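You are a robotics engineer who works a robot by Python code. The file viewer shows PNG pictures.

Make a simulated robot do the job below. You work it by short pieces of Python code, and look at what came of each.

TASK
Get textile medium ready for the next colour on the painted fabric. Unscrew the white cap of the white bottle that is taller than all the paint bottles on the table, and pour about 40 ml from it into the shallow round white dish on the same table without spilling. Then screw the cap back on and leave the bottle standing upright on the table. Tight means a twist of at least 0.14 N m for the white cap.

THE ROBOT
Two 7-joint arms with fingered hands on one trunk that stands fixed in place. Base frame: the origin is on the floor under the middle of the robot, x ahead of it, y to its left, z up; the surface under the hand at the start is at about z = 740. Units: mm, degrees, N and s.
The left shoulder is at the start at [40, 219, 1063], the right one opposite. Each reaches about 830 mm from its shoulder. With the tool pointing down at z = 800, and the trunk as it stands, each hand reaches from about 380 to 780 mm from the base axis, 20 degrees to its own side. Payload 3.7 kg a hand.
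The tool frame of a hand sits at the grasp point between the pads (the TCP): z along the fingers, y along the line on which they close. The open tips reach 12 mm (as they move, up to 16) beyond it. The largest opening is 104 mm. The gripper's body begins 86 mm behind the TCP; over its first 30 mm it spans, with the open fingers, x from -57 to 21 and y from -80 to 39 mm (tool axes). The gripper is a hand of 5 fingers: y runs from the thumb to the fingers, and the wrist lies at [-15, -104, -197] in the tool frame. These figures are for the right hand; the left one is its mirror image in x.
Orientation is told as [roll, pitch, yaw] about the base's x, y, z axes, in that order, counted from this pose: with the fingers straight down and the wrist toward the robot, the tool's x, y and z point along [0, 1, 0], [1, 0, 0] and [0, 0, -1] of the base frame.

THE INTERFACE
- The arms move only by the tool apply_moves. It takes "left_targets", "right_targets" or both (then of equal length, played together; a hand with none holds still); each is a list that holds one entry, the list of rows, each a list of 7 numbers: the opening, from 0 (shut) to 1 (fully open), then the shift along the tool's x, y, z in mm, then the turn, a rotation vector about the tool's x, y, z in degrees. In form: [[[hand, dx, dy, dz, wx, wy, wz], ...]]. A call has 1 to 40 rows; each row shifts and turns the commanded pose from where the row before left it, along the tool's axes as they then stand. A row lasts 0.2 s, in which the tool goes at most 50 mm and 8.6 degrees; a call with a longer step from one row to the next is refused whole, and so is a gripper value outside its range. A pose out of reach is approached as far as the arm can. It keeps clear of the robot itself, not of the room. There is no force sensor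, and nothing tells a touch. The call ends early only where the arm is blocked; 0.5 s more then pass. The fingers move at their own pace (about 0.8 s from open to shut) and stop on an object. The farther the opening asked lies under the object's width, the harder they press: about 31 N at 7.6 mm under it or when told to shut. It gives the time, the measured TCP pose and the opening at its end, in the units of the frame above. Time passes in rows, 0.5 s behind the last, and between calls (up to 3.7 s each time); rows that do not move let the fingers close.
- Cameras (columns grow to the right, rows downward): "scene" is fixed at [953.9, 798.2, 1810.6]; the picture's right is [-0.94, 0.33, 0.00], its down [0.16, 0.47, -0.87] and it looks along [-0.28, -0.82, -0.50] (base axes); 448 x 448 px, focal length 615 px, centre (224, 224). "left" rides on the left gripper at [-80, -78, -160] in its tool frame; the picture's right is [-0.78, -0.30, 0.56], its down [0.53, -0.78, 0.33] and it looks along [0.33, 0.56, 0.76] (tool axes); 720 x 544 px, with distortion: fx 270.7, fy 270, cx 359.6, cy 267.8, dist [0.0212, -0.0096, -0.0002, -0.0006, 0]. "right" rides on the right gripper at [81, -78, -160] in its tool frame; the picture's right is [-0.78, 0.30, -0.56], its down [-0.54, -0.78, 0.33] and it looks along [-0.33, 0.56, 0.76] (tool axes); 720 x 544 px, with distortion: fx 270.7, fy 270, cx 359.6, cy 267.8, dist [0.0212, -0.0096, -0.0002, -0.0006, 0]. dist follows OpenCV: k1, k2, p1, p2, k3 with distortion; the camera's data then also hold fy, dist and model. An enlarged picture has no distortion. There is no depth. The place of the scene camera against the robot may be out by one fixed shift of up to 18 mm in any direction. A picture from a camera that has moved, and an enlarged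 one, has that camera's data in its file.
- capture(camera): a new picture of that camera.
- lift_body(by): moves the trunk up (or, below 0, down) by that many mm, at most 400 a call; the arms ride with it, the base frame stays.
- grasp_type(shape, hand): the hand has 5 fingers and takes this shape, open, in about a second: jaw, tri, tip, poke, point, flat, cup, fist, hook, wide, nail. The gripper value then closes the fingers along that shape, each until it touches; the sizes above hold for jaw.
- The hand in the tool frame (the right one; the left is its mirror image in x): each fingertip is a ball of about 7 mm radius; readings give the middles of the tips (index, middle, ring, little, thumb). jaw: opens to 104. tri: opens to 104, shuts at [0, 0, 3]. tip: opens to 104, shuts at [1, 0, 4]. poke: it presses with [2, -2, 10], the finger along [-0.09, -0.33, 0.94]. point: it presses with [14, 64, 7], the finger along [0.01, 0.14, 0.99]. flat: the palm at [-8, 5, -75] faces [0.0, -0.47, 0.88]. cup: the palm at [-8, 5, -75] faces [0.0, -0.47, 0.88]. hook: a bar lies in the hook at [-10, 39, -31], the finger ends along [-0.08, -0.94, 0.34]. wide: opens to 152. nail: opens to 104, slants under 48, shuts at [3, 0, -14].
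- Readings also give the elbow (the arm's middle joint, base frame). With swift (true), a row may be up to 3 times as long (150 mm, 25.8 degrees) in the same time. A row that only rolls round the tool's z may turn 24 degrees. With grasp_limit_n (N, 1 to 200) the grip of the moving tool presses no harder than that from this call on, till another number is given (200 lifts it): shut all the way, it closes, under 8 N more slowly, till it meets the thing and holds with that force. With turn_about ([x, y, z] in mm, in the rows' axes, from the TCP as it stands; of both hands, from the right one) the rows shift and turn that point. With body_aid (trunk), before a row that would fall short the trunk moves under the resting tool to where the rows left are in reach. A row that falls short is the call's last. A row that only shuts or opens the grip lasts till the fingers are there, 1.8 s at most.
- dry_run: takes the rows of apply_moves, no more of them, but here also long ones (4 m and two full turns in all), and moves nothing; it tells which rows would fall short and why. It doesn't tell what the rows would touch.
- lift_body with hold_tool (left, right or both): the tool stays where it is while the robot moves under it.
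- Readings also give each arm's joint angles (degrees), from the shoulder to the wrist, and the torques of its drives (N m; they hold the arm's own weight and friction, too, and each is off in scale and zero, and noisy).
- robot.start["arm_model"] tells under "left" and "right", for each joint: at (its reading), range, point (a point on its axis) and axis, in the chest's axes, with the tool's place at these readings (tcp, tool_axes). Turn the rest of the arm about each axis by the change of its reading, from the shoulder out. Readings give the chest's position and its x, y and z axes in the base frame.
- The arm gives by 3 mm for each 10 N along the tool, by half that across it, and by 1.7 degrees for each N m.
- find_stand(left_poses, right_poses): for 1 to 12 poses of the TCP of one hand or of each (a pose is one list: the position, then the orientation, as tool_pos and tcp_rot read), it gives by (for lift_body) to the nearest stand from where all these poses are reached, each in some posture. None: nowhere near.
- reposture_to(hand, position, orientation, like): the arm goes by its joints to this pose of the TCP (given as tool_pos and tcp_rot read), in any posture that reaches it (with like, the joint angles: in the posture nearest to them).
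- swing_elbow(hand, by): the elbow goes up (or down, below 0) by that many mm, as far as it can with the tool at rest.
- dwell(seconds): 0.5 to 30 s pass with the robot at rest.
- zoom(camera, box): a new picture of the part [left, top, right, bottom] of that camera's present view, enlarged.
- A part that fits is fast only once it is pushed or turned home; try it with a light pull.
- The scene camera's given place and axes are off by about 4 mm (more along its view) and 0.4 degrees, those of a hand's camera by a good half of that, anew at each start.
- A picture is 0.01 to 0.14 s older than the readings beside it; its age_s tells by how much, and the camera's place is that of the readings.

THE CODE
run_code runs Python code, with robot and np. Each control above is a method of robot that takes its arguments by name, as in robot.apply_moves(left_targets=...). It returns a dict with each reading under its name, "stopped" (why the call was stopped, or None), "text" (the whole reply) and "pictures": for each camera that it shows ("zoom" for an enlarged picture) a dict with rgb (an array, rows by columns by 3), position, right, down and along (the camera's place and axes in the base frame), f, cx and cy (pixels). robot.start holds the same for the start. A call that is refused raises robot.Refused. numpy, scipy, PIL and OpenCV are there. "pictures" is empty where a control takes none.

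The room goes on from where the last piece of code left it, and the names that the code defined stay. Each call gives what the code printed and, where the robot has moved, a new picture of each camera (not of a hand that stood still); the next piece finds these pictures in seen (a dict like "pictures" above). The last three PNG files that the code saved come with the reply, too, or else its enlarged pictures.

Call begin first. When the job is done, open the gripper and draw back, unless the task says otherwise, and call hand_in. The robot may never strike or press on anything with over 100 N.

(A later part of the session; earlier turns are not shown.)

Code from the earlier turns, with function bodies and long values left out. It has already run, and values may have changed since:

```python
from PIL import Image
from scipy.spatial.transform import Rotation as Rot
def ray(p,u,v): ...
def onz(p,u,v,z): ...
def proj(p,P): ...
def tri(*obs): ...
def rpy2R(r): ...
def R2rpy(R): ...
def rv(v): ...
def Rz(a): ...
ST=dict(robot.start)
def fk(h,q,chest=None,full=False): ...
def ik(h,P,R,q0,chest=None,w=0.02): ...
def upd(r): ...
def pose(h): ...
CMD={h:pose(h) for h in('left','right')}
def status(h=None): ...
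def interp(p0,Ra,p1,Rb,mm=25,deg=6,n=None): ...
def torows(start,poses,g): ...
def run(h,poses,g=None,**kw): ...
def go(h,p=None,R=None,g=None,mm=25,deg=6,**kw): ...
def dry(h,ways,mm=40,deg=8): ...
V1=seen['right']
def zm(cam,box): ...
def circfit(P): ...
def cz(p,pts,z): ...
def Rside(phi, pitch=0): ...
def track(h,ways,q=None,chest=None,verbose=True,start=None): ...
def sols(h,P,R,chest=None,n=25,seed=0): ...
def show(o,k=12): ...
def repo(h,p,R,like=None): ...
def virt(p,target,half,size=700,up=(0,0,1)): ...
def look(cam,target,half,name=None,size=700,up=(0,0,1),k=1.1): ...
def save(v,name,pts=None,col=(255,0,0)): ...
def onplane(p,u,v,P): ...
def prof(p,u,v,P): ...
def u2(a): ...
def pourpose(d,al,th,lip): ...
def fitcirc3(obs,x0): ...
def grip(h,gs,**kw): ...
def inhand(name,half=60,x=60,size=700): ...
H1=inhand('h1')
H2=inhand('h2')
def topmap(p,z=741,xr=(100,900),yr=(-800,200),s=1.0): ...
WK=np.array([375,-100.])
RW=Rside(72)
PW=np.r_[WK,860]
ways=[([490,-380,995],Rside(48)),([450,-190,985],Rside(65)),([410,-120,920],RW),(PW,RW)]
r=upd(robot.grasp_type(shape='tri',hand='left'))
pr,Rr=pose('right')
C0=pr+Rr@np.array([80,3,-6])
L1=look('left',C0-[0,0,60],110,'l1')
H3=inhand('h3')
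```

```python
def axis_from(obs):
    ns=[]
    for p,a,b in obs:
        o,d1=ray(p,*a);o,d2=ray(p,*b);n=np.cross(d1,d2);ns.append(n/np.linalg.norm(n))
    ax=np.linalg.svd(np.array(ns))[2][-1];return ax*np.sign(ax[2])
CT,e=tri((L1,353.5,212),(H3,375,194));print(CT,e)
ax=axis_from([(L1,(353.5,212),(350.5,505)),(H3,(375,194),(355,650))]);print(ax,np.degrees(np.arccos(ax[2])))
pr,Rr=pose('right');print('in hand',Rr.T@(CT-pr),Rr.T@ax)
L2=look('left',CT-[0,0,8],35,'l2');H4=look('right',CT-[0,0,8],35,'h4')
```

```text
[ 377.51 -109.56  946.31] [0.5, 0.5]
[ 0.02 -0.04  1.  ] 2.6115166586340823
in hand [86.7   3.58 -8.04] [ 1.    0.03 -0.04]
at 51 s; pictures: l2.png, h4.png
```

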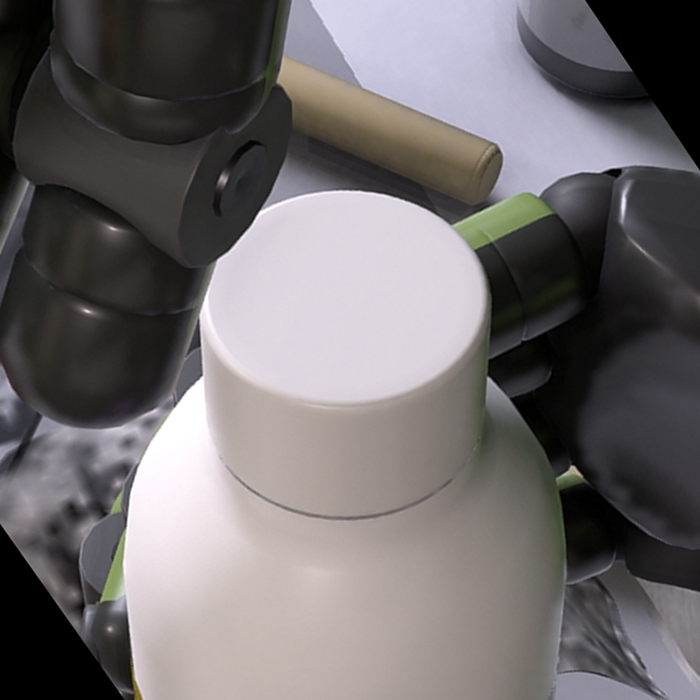

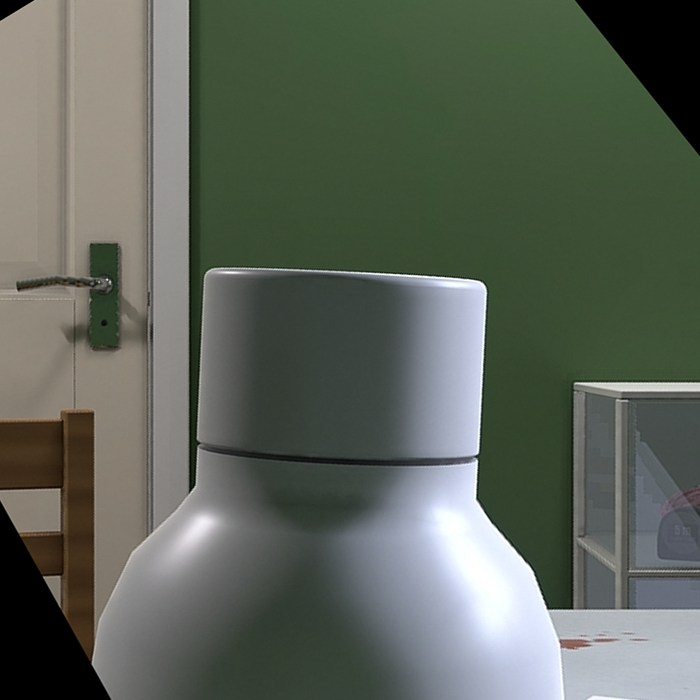

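```python
AXH=Rr.T@ax;CTH=Rr.T@(CT-pr)
def align(a,b):
    a=a/np.linalg.norm(a);b=b/np.linalg.norm(b);c=np.cross(a,b);s=np.linalg.norm(c)
    return np.eye(3) if s<1e-9 else Rot.from_rotvec(c/s*np.arctan2(s,a@b)).as_matrix()
UP=np.array([0,0,1.])
RW2=align(RW@AXH,UP)@RW
go('right',PW,RW2)
pr,Rr=pose('right');CT=pr+Rr@CTH;print(CT,Rr@AXH)
def Ly(y): return rpy2R([0,0,y])
go('left',CT+[0,0,35],Ly(-150),g=0.5,mm=20,deg=7);status()
pr,Rr=pose('right');CT=pr+Rr@CTH;print(CT)
L3=look('left',CT-[0,0,50],100,'l3');H5=look('right',CT+[0,0,0],60,'h5')
```

```text
[ 375.69 -105.97  946.88] [-0. -0.  1.]
left pos [ 374.9 -105.5  981.5] rpy [-0.2, -0.3, -150.1] w 49.3 err [-0.79  0.47 -0.38] [ 0.02  0.36 -0.1 ] 
   q [93.3, -2.5, -69.7, 66.9, 122.4, -100.4, -70.8] elb [354.8, 188.6, 1081.7] 
   tq [15.34, 1.18, 6.9, 1.86, 0.87, 0.39, 0.03]
right pos [ 376.3 -100.9  859.3] rpy [88.0, -1.4, -17.9] w 37.9 err [ 1.3 -0.9 -0.7] [0.15 0.14 0.07] 
   q [63.9, 67.8, -116.9, 134.5, 110.7, 50.5, 31.1] elb [156.9, -507.8, 986.7] 
   tq [8.45, 3.3, 4.79, 4.88, -0.99, 0.88, 0.0]
t 54.1 stopped None chest [2.2, -2.8, 1056.8]
[ 376.15 -106.12  946.29]
at 54 s; pictures: scene, left, l3.png, h5.png
```

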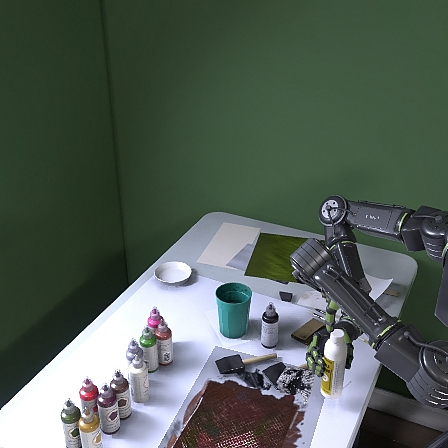

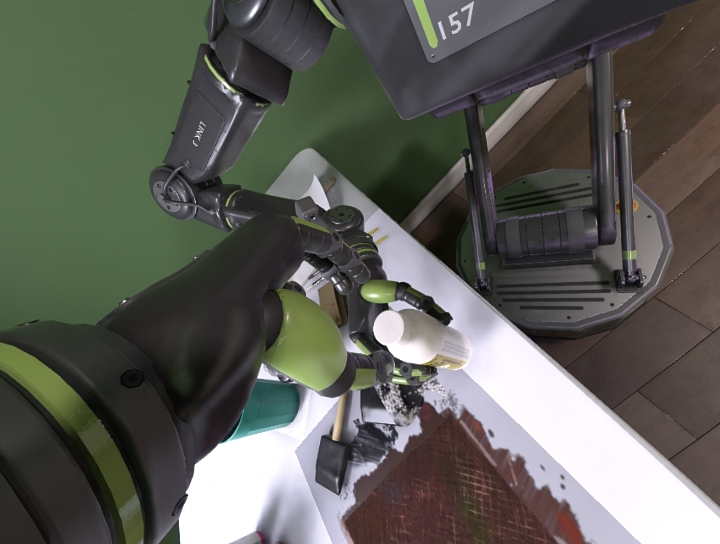

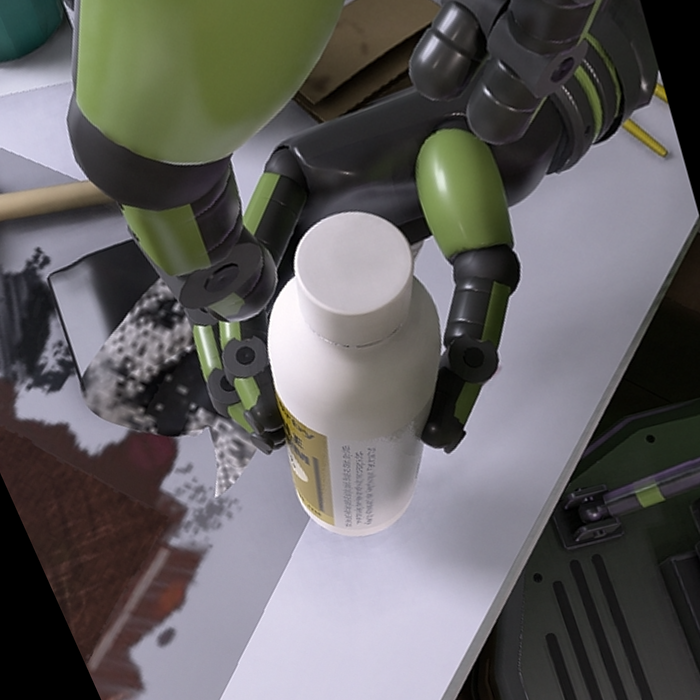

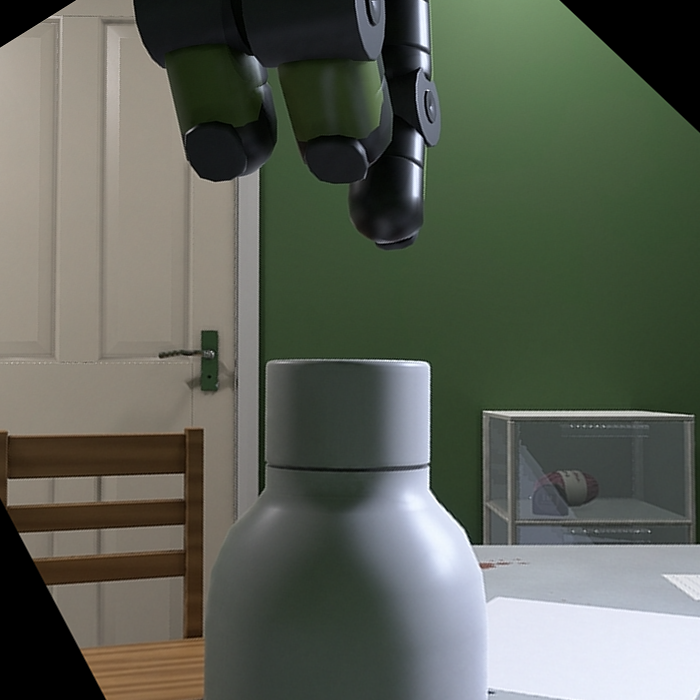

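```python
H6=inhand('h6')
upd(robot.dwell(seconds=6));status('right')
H7=inhand('h7')
def edgecol(v,x,y0,y1):
    g=v['rgb'][y0:y1,x-8:x+8].astype(float).mean((1,2));return y0+int(np.argmin(g))
for H in(H1,H2,H3,H6,H7):print(edgecol(H,370,270,340))
```

```text
right pos [ 376.  -101.   859.7] rpy [88.1, -1.6, -18.0] w 37.6 err [ 1.  -1.  -0.3] [ 0.18 -0.08 -0.02] 
   q [64.0, 67.9, -116.9, 134.5, 110.7, 50.4, 31.1] elb [156.9, -507.8, 986.7] 
   tq [8.52, 3.15, 4.7, 4.58, -1.08, 0.9, 0.01]
t 60.1 stopped None chest [1.9, -2.6, 1056.7]
298
299
306
314
316
at 60 s; pictures: scene, h6.png, h7.png
```

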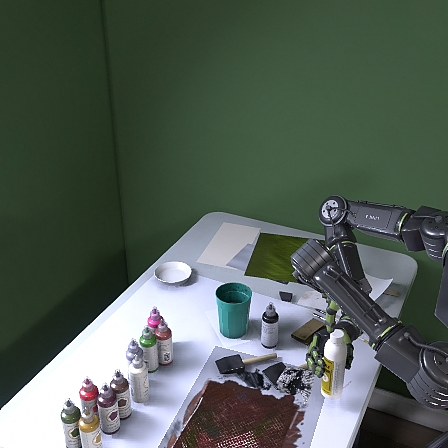

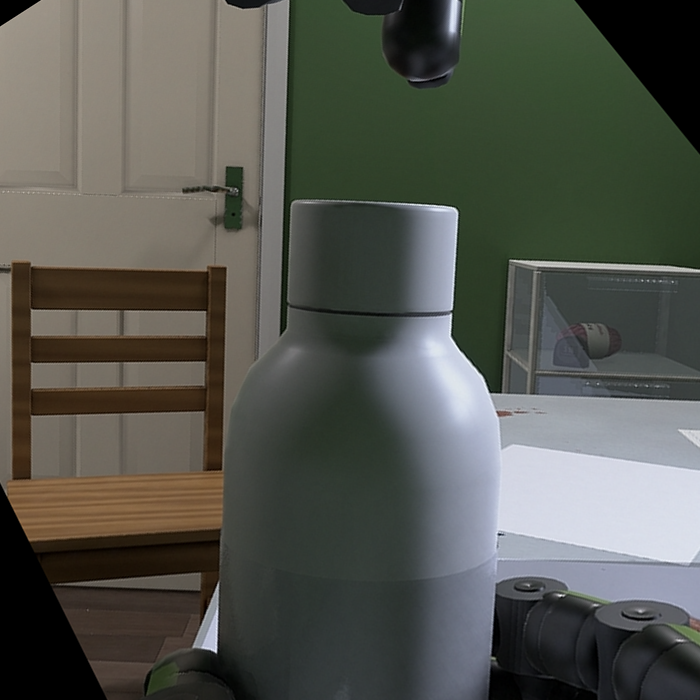

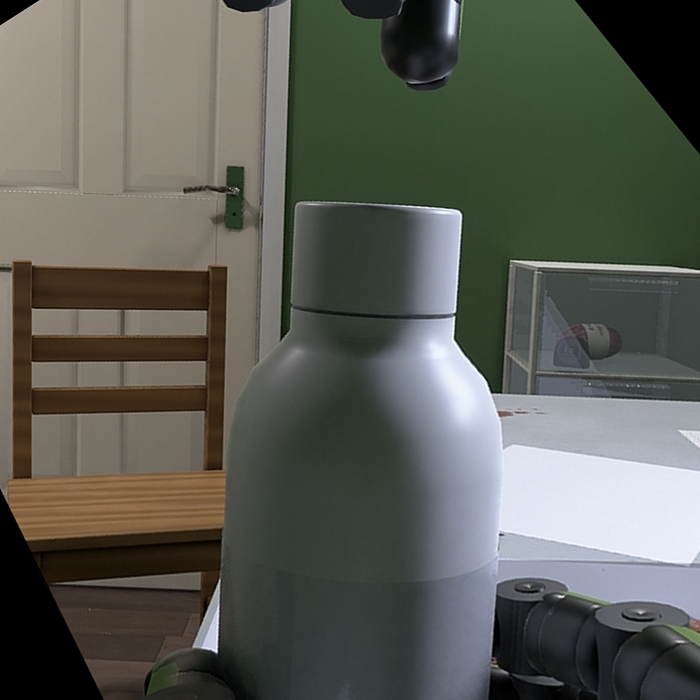

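```python
def camtool(h):
    # mean mount from pictures
    p=robot.start['pictures'][h];pos=np.array(robot.start[h+'_tool_pos']);R=rpy2R(robot.start[h+'_tcp_rot'])
    return {k:(R.T@(np.array(p[k])-(pos if k=='position' else 0))) for k in('position','right','down','along')}
CM={h:camtool(h) for h in('left','right')};print(CM)
def intool(p,h):
    q=dict(p);q.update(CM[h]);return q
def tv(src,h='right',target=(60,0,-5),half=60,up=(1,0,0),size=700): return virt(intool(src,h),target,half,size,up)
ims=[]
for H in(H1,H2,H3,H6,H7):
    v=tv(H['src']);ims.append(v['rgb'][150:700,200:700]);print(edgecol(v,370,270,340))
Image.fromarray(np.hstack([ims[1],ims[2],ims[4]])).save('cmp.png')
```

```text
{'left': {'position': array([ -81.28,  -79.26, -160.08]), 'right': array([-0.78, -0.3 ,  0.55]), 'down': array([ 0.53, -0.78,  0.33]), 'along': array([0.33, 0.55, 0.76])}, 'right': {'position': array([  81.41,  -76.56, -158.66]), 'right': array([-0.78,  0.3 , -0.56]), 'down': array([-0.53, -0.78,  0.33]), 'along': array([-0.33,  0.55,  0.76])}}
290
293
296
296
298
at 60 s; pictures: cmp.png
```

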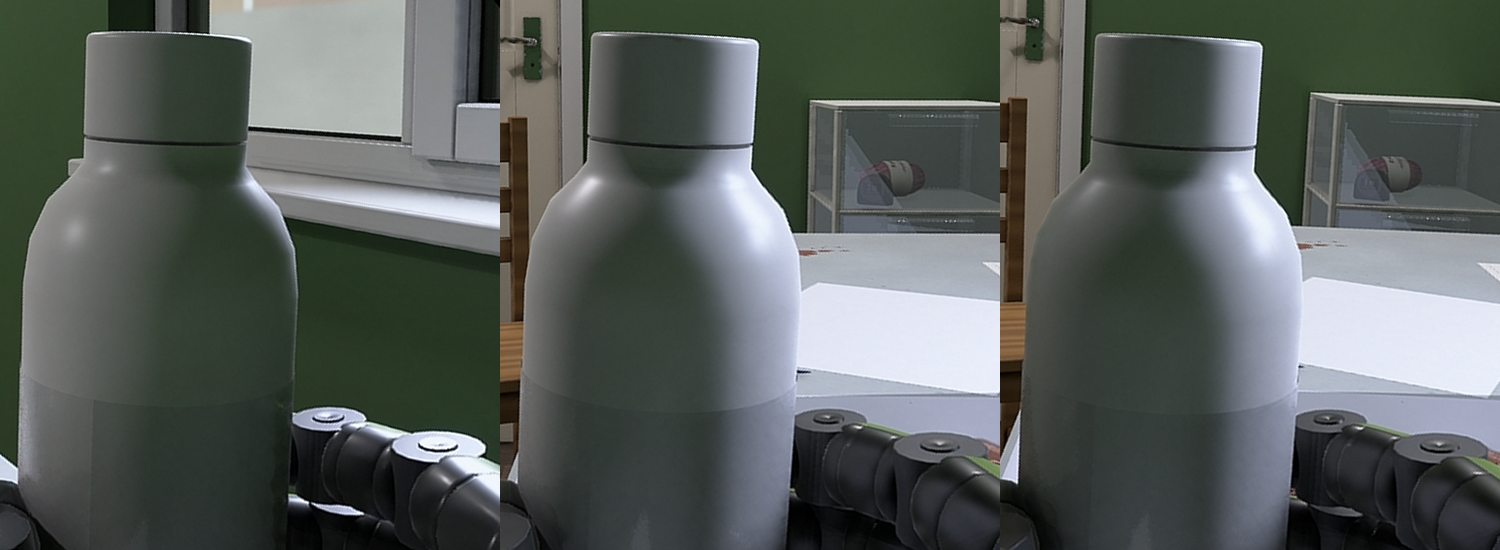

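```python
CT,e=tri((L3,354,263),(H5,348.5,362));print(CT,e)
CC=np.array([376.0,-106.0,945.3])
go('left',CC+[0.3,0,-5],mm=10,g=0.42);status()
L4=look('left',CC-[0,0,8],45,'l4');H8=look('right',CC-[0,0,5],45,'h8')
```

```text
[ 374.99 -106.85  944.2 ] [0.0, 0.0]
left pos [ 376.4 -106.3  940.6] rpy [0.1, -0.1, -149.9] w 43.1 err [ 0.1 -0.3  0.3] [-0.14  0.04  0.1 ] 
   q [92.0, -0.4, -76.1, 69.9, 123.5, -94.7, -73.7] elb [358.6, 197.4, 1070.7] 
   tq [15.15, 0.5, 6.87, 1.44, 0.87, 0.31, 0.04]
right pos [ 375.1 -100.8  859.8] rpy [88.1, -1.6, -18.0] w 37.6 err [ 0.1 -0.8 -0.2] [ 0.18 -0.08 -0.02] 
   q [64.3, 68.2, -116.8, 134.9, 111.1, 50.2, 30.8] elb [157.6, -506.5, 985.9] 
   tq [8.1, 2.87, 4.83, 4.55, -1.14, 0.88, 0.02]
t 61.6 stopped None chest [1.9, -1.9, 1054.5]
at 62 s; pictures: scene, left, l4.png, h8.png
```

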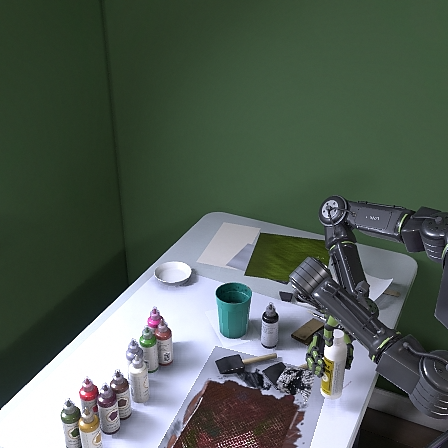

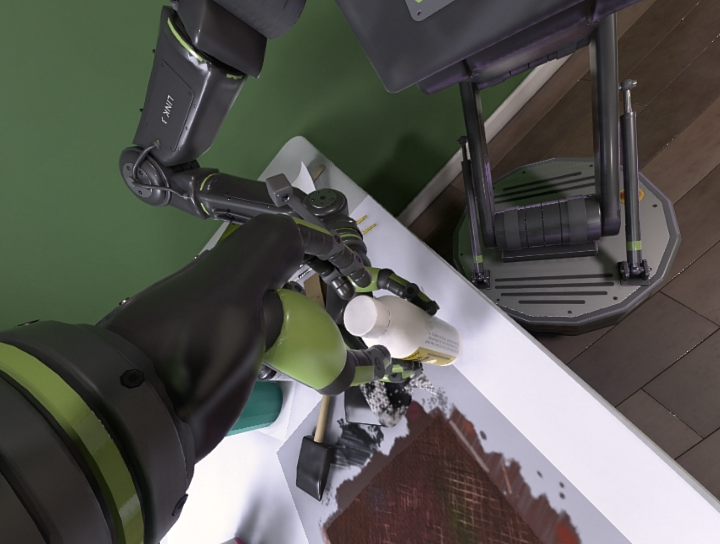

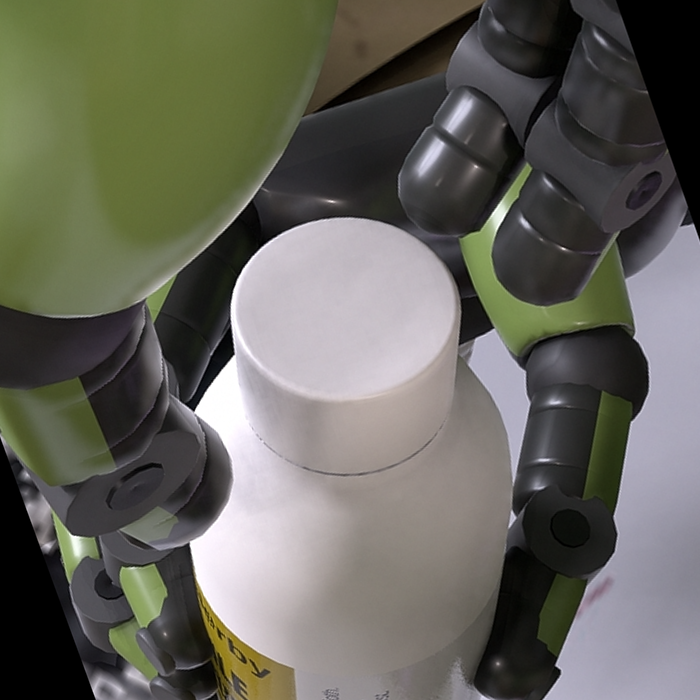

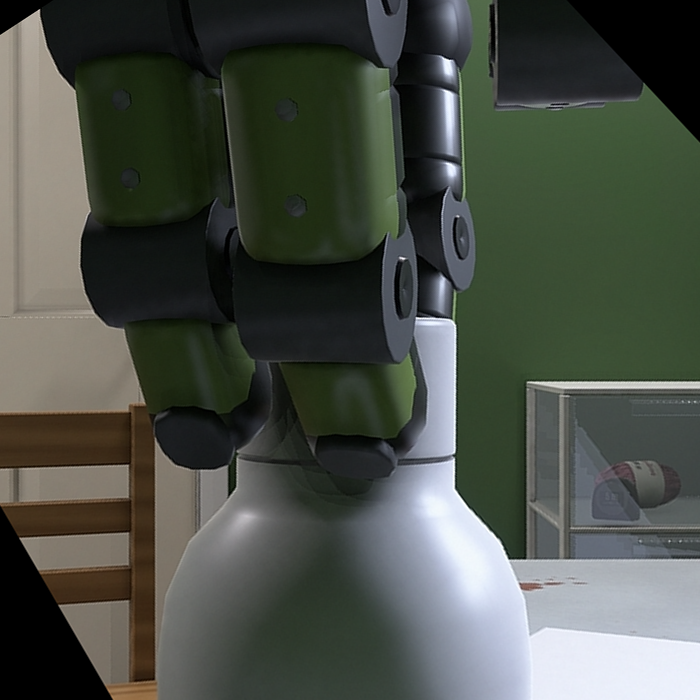

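```python
pl,Rl=pose('left');print(ST['left_fingertips'])
print('cap in left tool',Rl.T@(onz(L4,346,309,944.8)-pl))
for uv,i in(((548,252),0),((450,186),1),((178,490),4)):
    t=np.array(ST['left_fingertips'][i]);print(Rl.T@(onz(L4,*uv,(pl+Rl@t)[2])-pl),t)
```

```text
[[-9.1, 28.7, 4.9], [8.5, 29.9, 3.9], [24.6, -6.7, -55.1], [37.1, -8.5, -61.0], [0.5, -29.7, 3.0]]
cap in left tool [ 0.64  0.59 -4.2 ]
[-7.13 31.42  4.91] [-9.1 28.7  4.9]
[ 9.71 29.87  3.9 ] [ 8.5 29.9  3.9]
[ -0.56 -29.15   3.  ] [  0.5 -29.7   3. ]
at 62 s; pictures: none, as the robot has not moved
```

```python
grip('right',[0.0,0.0],grasp_limit_n=31)
go('left',CC+[-0.2,-0.2,-4.5])
grip('left',[0.35,0.3,0.25,0.15,0.05,0,0],grasp_limit_n=31);status()
def rview(name=None,target=(70,3,-7),half=45):
    p=intool(seen['right'] if 'right' in seen else V1,'right')
    uv=proj(p,np.array(target,float))[0];w=half*1.75
    zp=zm('right',[uv[0]-w,uv[1]-w,uv[0]+w,uv[1]+w]);v=virt(intool(zp,'right'),target,half,700,(1,0,0));v['src']=zp
    if name: save(v,name)
    return v
YAW=-150
def twist(dy,dz=0,step=5,g=None,**kw):
    global YAW
    p,R=CMD['left'];n=int(np.ceil(abs(dy)/step))
    ps=[(p+np.array([0,0,dz*i/n]),Rz(dy*i/n)@R) for i in range(1,n+1)]
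    r=run('left',ps,g,**kw);YAW+=dy
    print('yaw',YAW,'meas',ST['left_tcp_rot'],ST['left_tool_pos'],'w',ST['left_grip_width'],'tq',ST['left_joint torques'][4:],'| R',ST['right_tool_pos'],ST['right_tcp_rot'],ST['right_grip_width'],ST['right_joint torques'][3:]);return r
a=rview('a0',(40,3,-7),65)
for i in range(4): twist(10,step=3.4)
print(ST['left_fingertips'])
b=rview('a1',(40,3,-7),65)
L5=look('left',CC-[0,0,30],70,'l5')
```

```text
right w 36.0 [[4.9, 28.6, 4.3], [-10.6, 28.4, 4.6], [-28.5, 28.0, 0.6], [-42.8, 26.6, -11.7], [-0.3, -25.3, 3.1]] None
left w 20.7 [[-10.2, 17.0, 2.7], [6.2, 17.7, 3.8], [24.3, -4.5, -64.9], [37.5, -5.8, -69.8], [0.0, -16.9, 2.6]] None
left pos [ 375.4 -106.1  940.8] rpy [0.1, -0.1, -149.9] w 20.7 err [-0.4  0.1  0. ] [-0.14  0.04  0.1 ] 
   q [92.1, -0.5, -76.0, 70.0, 123.4, -94.7, -73.5] elb [355.1, 198.9, 1070.4] 
   tq [14.95, -0.07, 6.95, 1.95, 1.16, 0.37, 0.08]
right pos [ 376.3 -100.5  860. ] rpy [88.3, -1.7, -18.1] w 35.6 err [ 1.3 -0.5  0. ] [ 0.34 -0.24 -0.12] 
   q [64.1, 68.0, -116.8, 135.0, 111.1, 50.5, 30.6] elb [160.1, -504.3, 988.0] 
   tq [8.38, 3.41, 4.64, 4.04, -0.96, 1.01, 0.1]
t 66.4 stopped None chest [1.9, -2.0, 1054.5]
yaw -140 meas [0.0, 0.0, -140.2] [375.8, -106.6, 941.3] w 20.3 tq [1.14, 0.59, 0.12] | R [376.1, -100.9, 860.0] [88.2, -1.8, -17.8] 35.6 [3.79, -0.69, 1.02, 0.06]
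yaw -130 meas [-0.1, -0.2, -130.6] [375.8, -106.8, 940.9] w 20.1 tq [1.09, 0.91, 0.16] | R [376.4, -100.7, 859.7] [88.0, -1.7, -17.7] 35.6 [4.56, -0.8, 0.85, -0.12]
yaw -120 meas [0.0, -0.3, -119.7] [376.3, -107.0, 941.1] w 19.9 tq [1.18, 0.43, 0.14] | R [375.0, -98.9, 859.0] [87.8, -1.9, -18.1] 35.2 [3.86, -0.41, 1.2, 0.14]
yaw -110 meas [-0.2, -0.4, -110.0] [375.5, -106.4, 941.4] w 19.9 tq [0.77, 0.75, 0.04] | R [376.1, -99.8, 859.2] [87.8, -1.7, -18.3] 35.1 [4.2, -0.91, 0.8, 0.05]
[[-9.5, 18.0, 3.4], [9.6, 16.9, 2.3], [24.3, -4.5, -64.9], [37.5, -5.8, -69.8], [-1.3, -15.4, 1.9]]
at 71 s; pictures: scene, left, a0.png, a1.png, l5.png
```

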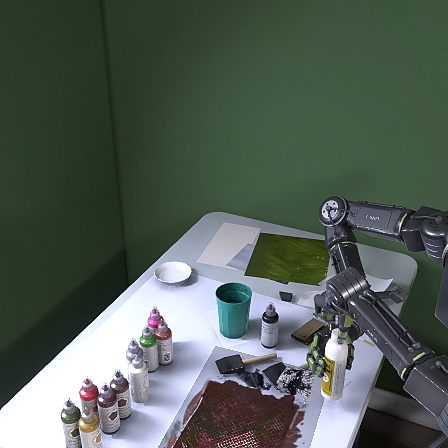

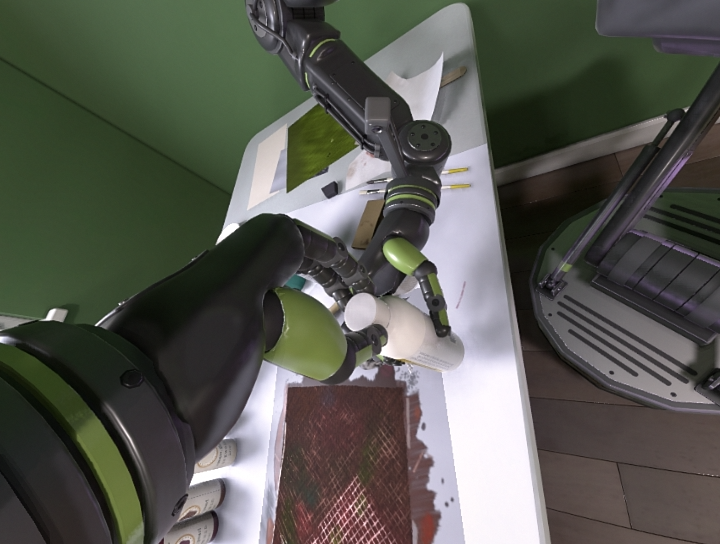

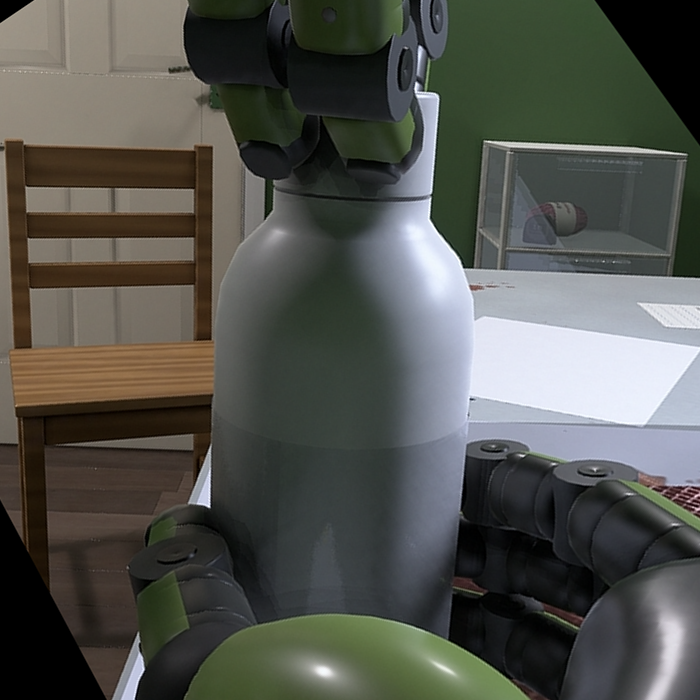

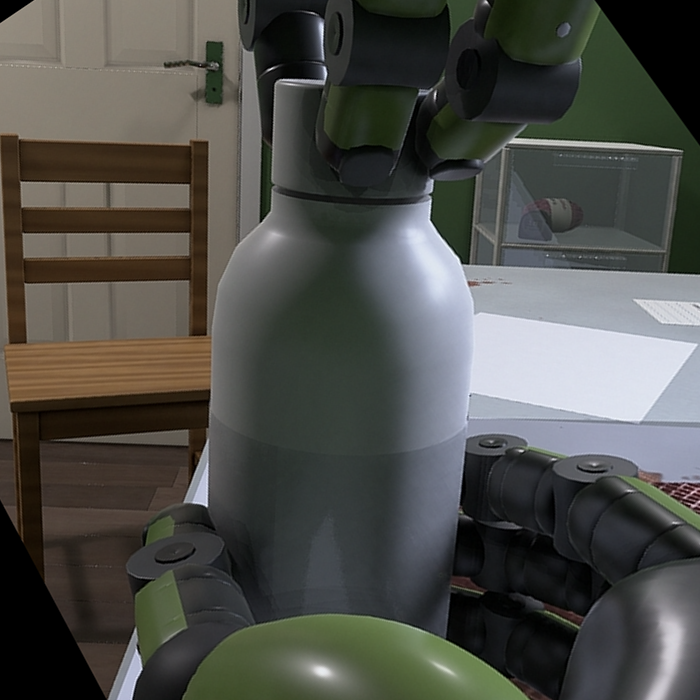

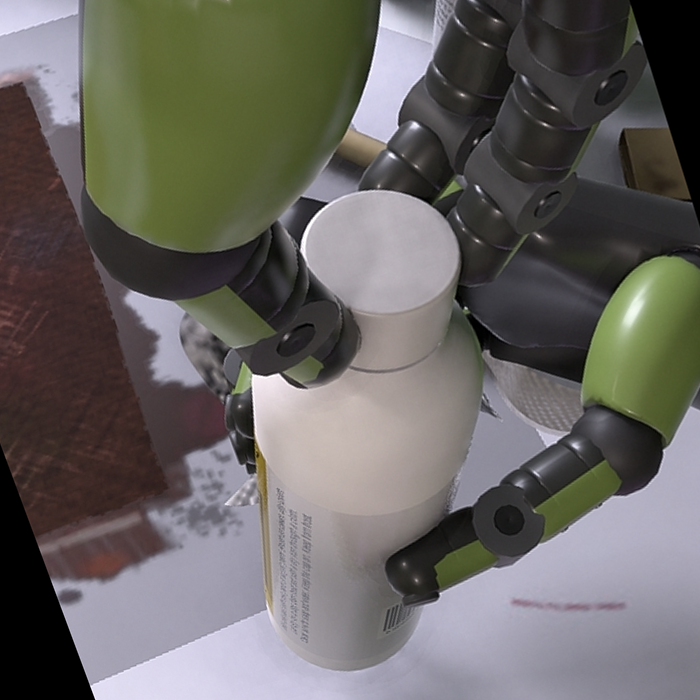

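```python
twist(55,0.8,step=6);b=rview('a1')
twist(55,0.8,step=6);b=rview('a2');print(ST['left_fingertips']);status()
L5=look('left',CC-[0,0,10],45,'l5')
```

```text
yaw -55 meas [-0.2, 0.0, -54.9] [374.5, -106.9, 942.0] w 21.0 tq [-0.19, 0.49, 0.04] | R [376.0, -100.2, 859.6] [87.8, -1.6, -18.1] 34.7 [4.42, -1.0, 1.07, 0.05]
yaw 0 meas [-0.3, -0.2, -0.3] [374.0, -106.1, 942.5] w 21.0 tq [-0.27, -0.26, -0.04] | R [374.9, -99.7, 859.1] [87.7, -1.6, -18.1] 34.5 [4.1, -0.8, 1.16, 0.0]
[[-8.2, 16.9, 4.1], [10.0, 18.0, 3.6], [25.1, -4.1, -66.3], [37.5, -5.8, -69.8], [-0.1, -16.8, 2.8]]
left pos [ 374.  -106.1  942.5] rpy [-0.3, -0.2, -0.3] w 21.0 err [-1.8  0.1  0.1] [-0.3 -0.2 -0.3] 
   q [116.7, -0.9, -95.3, 108.1, 78.2, -88.1, 109.7] elb [322.9, 193.2, 1198.2] 
   tq [12.11, 2.85, 6.47, -1.11, -0.27, -0.26, -0.04]
right pos [374.9 -99.7 859.1] rpy [87.7, -1.6, -18.1] w 34.5 err [-0.1  0.3 -0.9] [-0.2   0.04 -0.13] 
   q [63.9, 67.7, -116.9, 134.7, 111.3, 50.6, 30.2] elb [161.7, -507.5, 990.9] 
   tq [8.37, 3.37, 4.83, 4.1, -0.8, 1.16, 0.0]
t 75.2 stopped None chest [1.4, -3.6, 1058.4]
at 75 s; pictures: scene, left, a1.png, a2.png, l5.png
```

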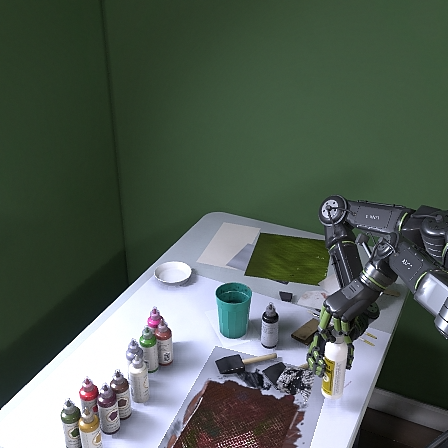

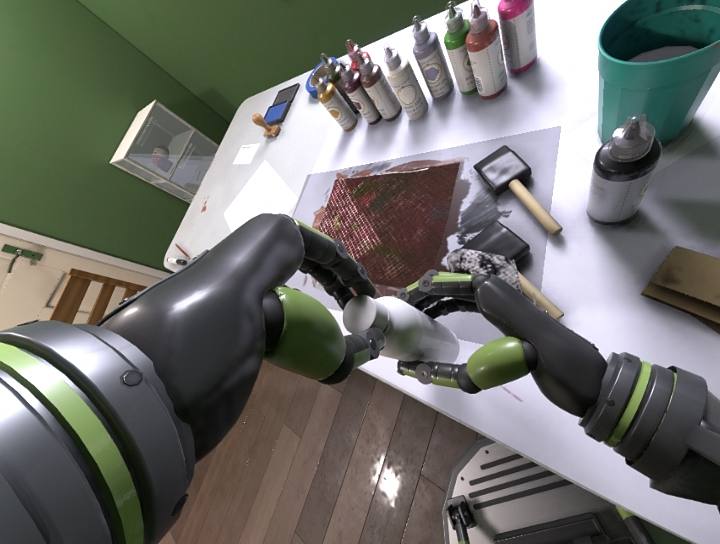

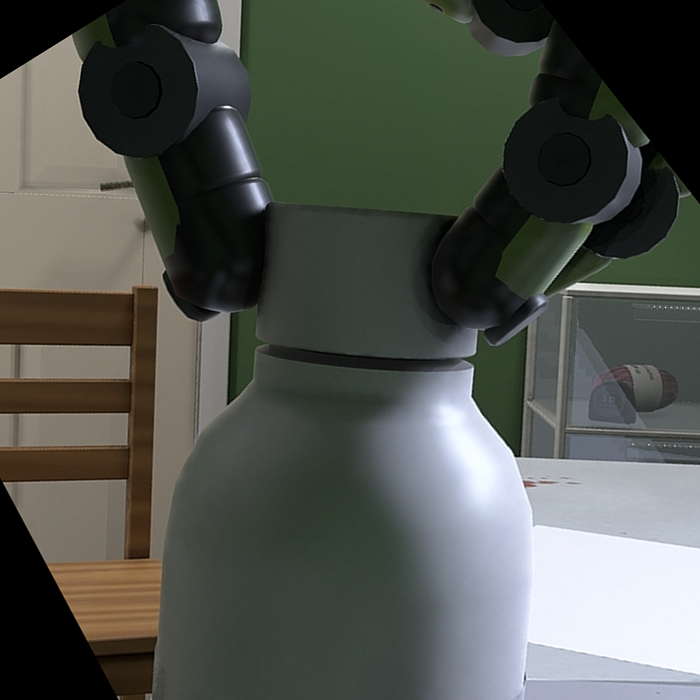

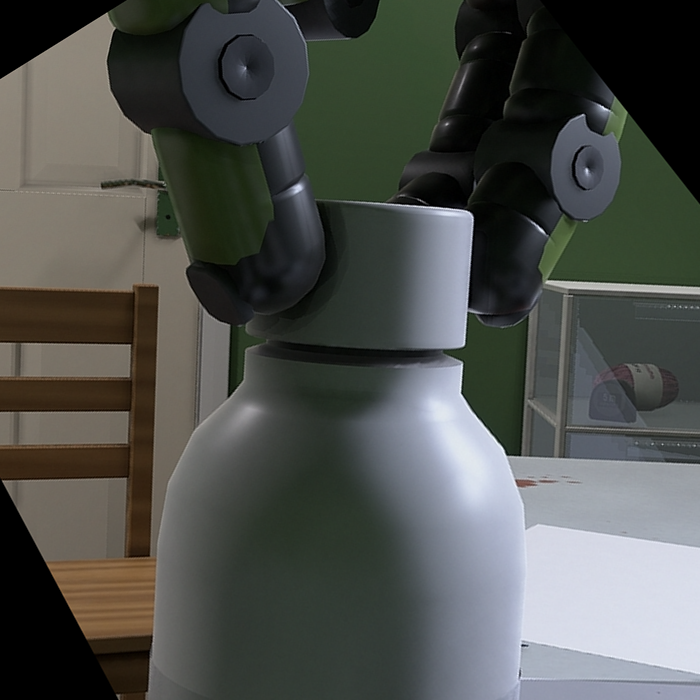

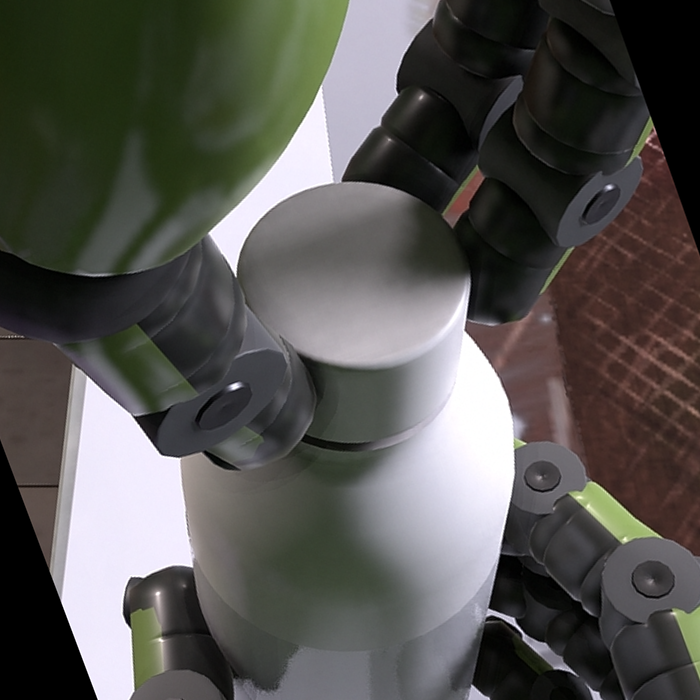

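```python
grip('left',[0.25,0.35,0.45,0.45])
a=rview('a0')
twist(-150,0,step=8);print(ST['right_fingertips'])
b=rview('a1')
L6=look('left',CC-[0,0,8],45,'l6')
```

```text
left w 46.8 [[-9.5, 30.3, 4.7], [8.7, 30.3, 2.4], [24.7, -7.0, -56.0], [37.0, -7.4, -62.5], [0.1, -32.5, 3.7]] None
yaw -150 meas [0.1, -0.1, -150.1] [374.2, -105.6, 942.2] w 47.3 tq [0.84, 0.26, 0.02] | R [375.4, -100.0, 858.8] [87.8, -1.6, -18.2] 34.5 [4.67, -1.08, 0.93, 0.0]
[[5.1, 27.4, 3.9], [-10.4, 26.4, 3.7], [-26.6, 28.0, 1.1], [-43.2, 26.4, -11.7], [-0.3, -25.4, 2.9]]
at 82 s; pictures: scene, left, a0.png, a1.png, l6.png
```

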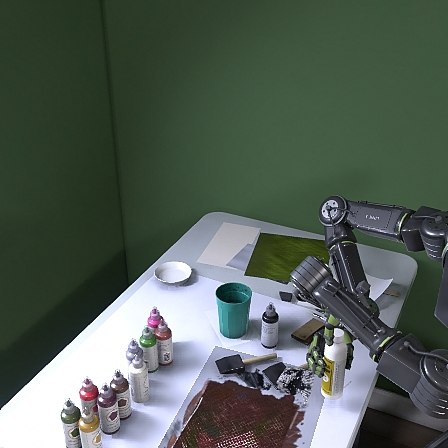

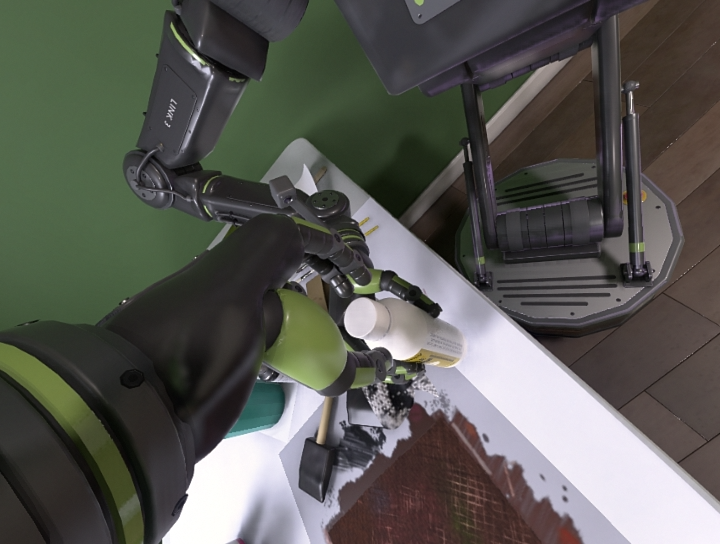

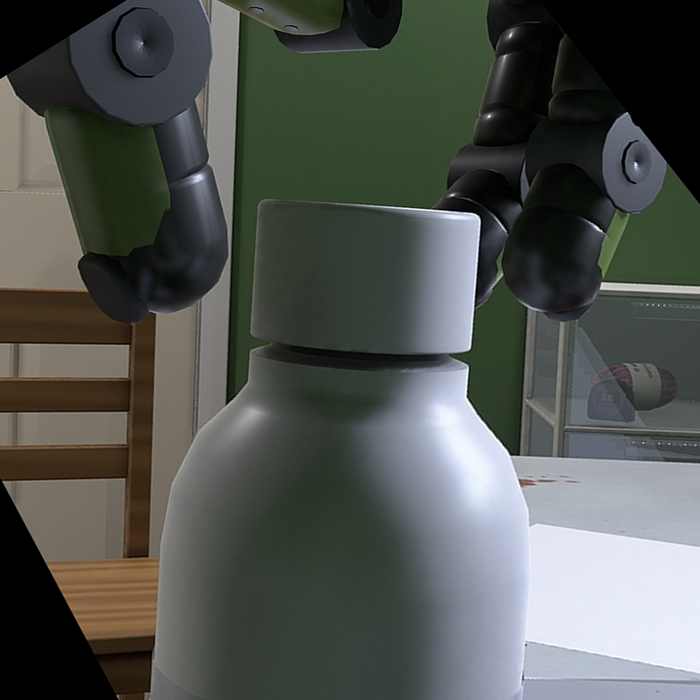

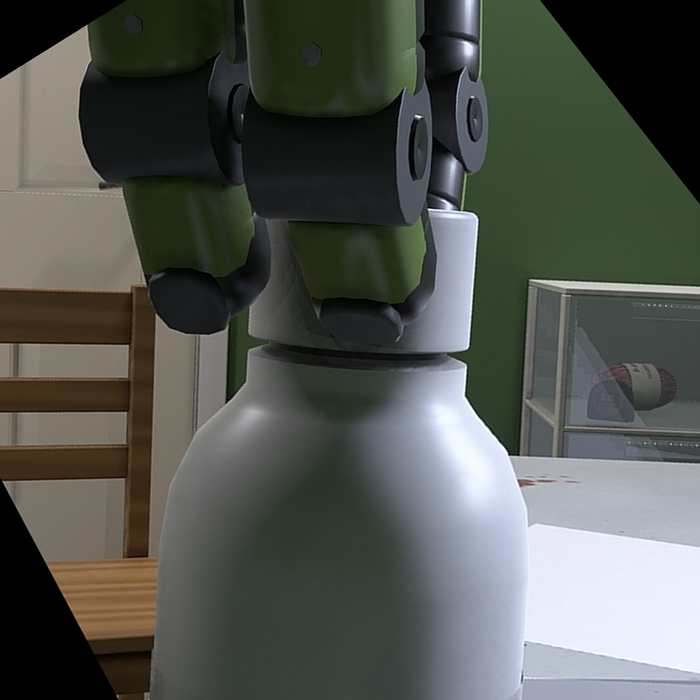

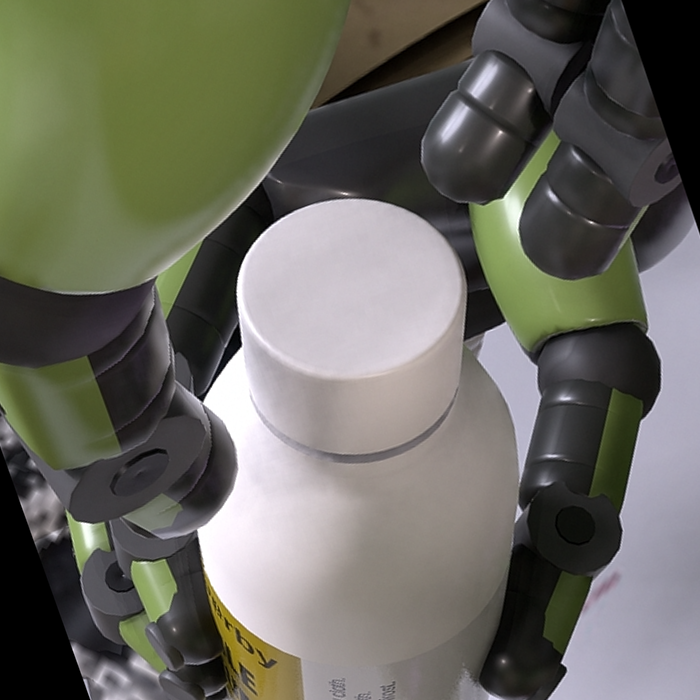

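```python
go('left',CMD['left'][0]+[0,0,-1.0])
grip('left',[0.35,0.28,0.2,0.1,0.05],grasp_limit_n=16)
twist(75,0.8,step=6);b=rview('a1')
twist(75,0.8,step=6);b=rview('a2');print(ST['left_fingertips'])
```

```text
left w 25.0 [[-8.8, 18.4, 3.8], [8.2, 18.1, 2.5], [25.1, -6.9, -63.9], [35.6, -7.0, -69.0], [-0.5, -16.3, 2.4]] None
yaw -75 meas [-0.1, -0.1, -74.8] [373.1, -105.3, 943.8] w 24.3 tq [-0.13, 0.9, -0.03] | R [375.3, -100.0, 859.1] [87.8, -1.5, -18.0] 34.0 [4.64, -1.1, 0.64, -0.03]
yaw 0 meas [-0.1, 0.0, 0.5] [373.2, -106.5, 944.5] w 24.2 tq [-0.44, -0.4, -0.08] | R [375.1, -99.7, 858.8] [87.8, -1.6, -18.2] 34.1 [4.5, -0.88, 0.91, 0.06]
[[-8.8, 18.4, 3.8], [9.0, 18.9, 2.2], [25.2, -3.7, -64.8], [36.9, -5.3, -71.0], [-0.3, -16.6, 1.1]]
at 90 s; pictures: scene, left, a1.png, a2.png
```

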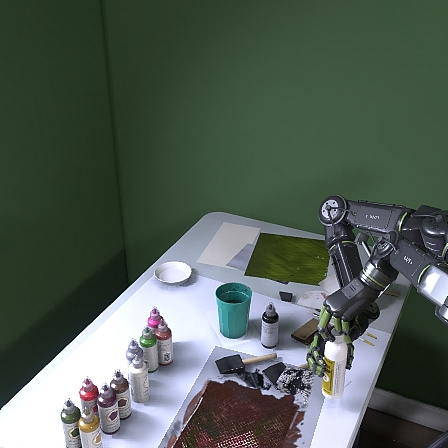

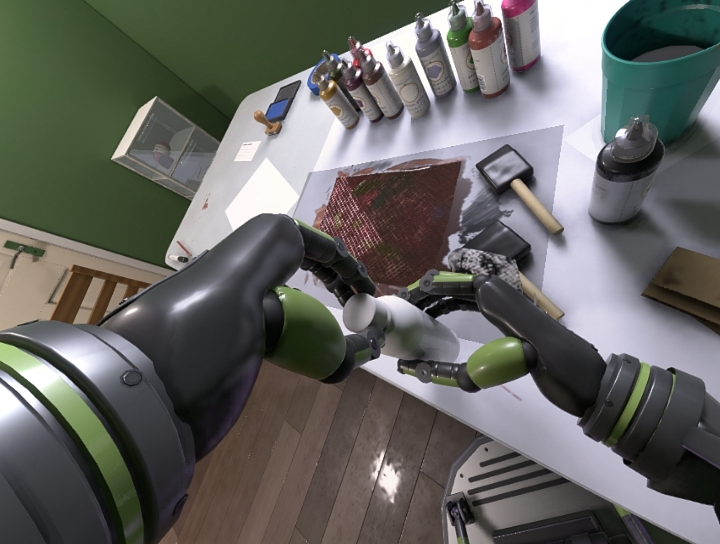

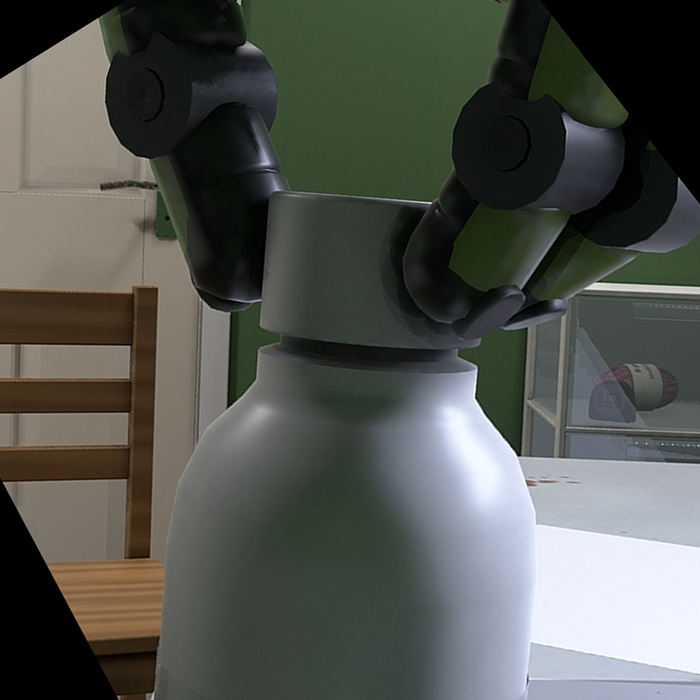

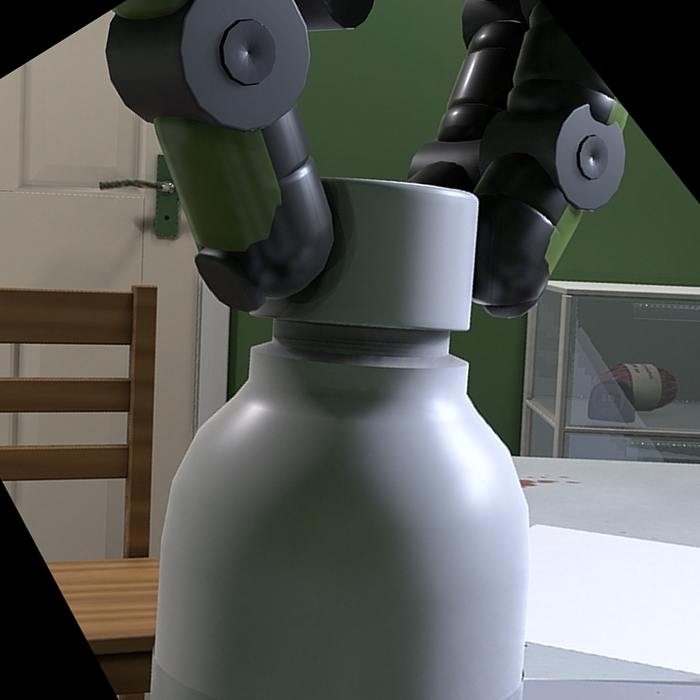

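```python
REL=(CMD['left'][0].copy(),pose('left'),pose('right'))
go('left',CMD['left'][0]+[0,0,4],mm=2);status();b=rview('a1')
```

```text
left pos [ 374.  -106.1  948.9] rpy [0.0, 0.1, 0.2] w 23.9 err [-1.8  0.1  1.9] [-0.   0.1  0.2] 
   q [120.0, -1.2, -97.1, 107.5, 81.2, -85.6, 109.6] elb [316.4, 192.1, 1215.8] 
   tq [11.98, 4.18, 6.1, -1.55, -0.5, -0.38, -0.08]
right pos [375.2 -99.7 858.9] rpy [87.7, -1.6, -18.2] w 34.1 err [ 0.2  0.3 -1.1] [-0.2   0.04 -0.23] 
   q [64.0, 67.6, -117.1, 134.5, 111.3, 50.7, 30.3] elb [156.8, -503.9, 992.3] 
   tq [8.61, 3.76, 4.68, 4.29, -0.99, 0.93, 0.08]
t 91.0 stopped None chest [1.9, -3.3, 1058.5]
at 91 s; pictures: scene, left, a1.png
```

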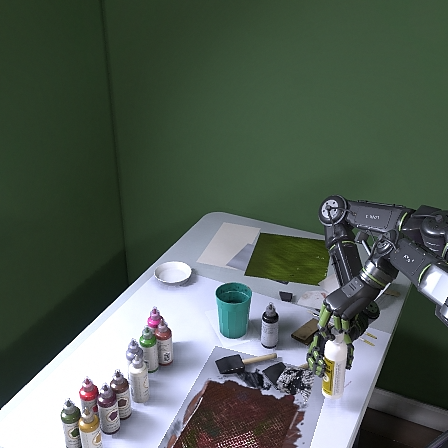

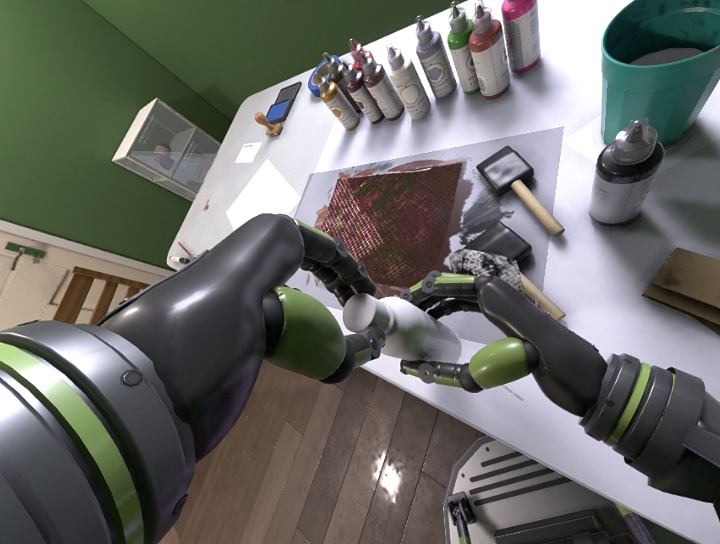

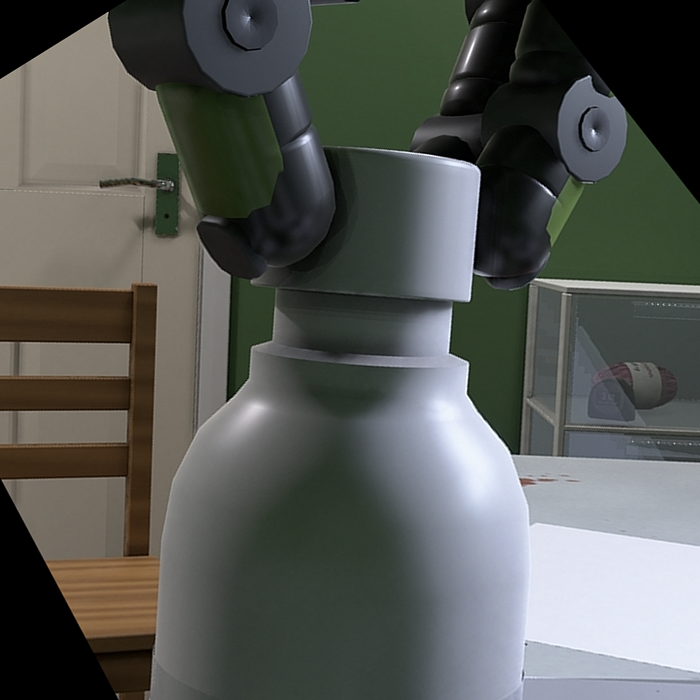

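```python
go('left',CMD['left'][0]+[0,0,12],mm=4);go('left',CMD['left'][0]+[0,0,20],mm=8);status('left');b=rview('a1',(85,3,-7),45);N1=b
L7=look('left',CC-[0,0,0],45,'l7')
```

```text
left pos [ 373.4 -104.5  981.2] rpy [0.0, 0.0, 0.2] w 23.9 err [-2.4  1.7  2.2] [-0.  -0.   0.2] 
   q [122.2, -0.1, -93.8, 105.4, 84.4, -87.7, 106.1] elb [307.5, 201.0, 1227.9] 
   tq [11.16, 3.35, 5.88, -1.71, -0.63, -0.12, 0.04]
t 93.0 stopped None chest [1.9, -3.3, 1058.5]
at 93 s; pictures: scene, left, a1.png, l7.png
```

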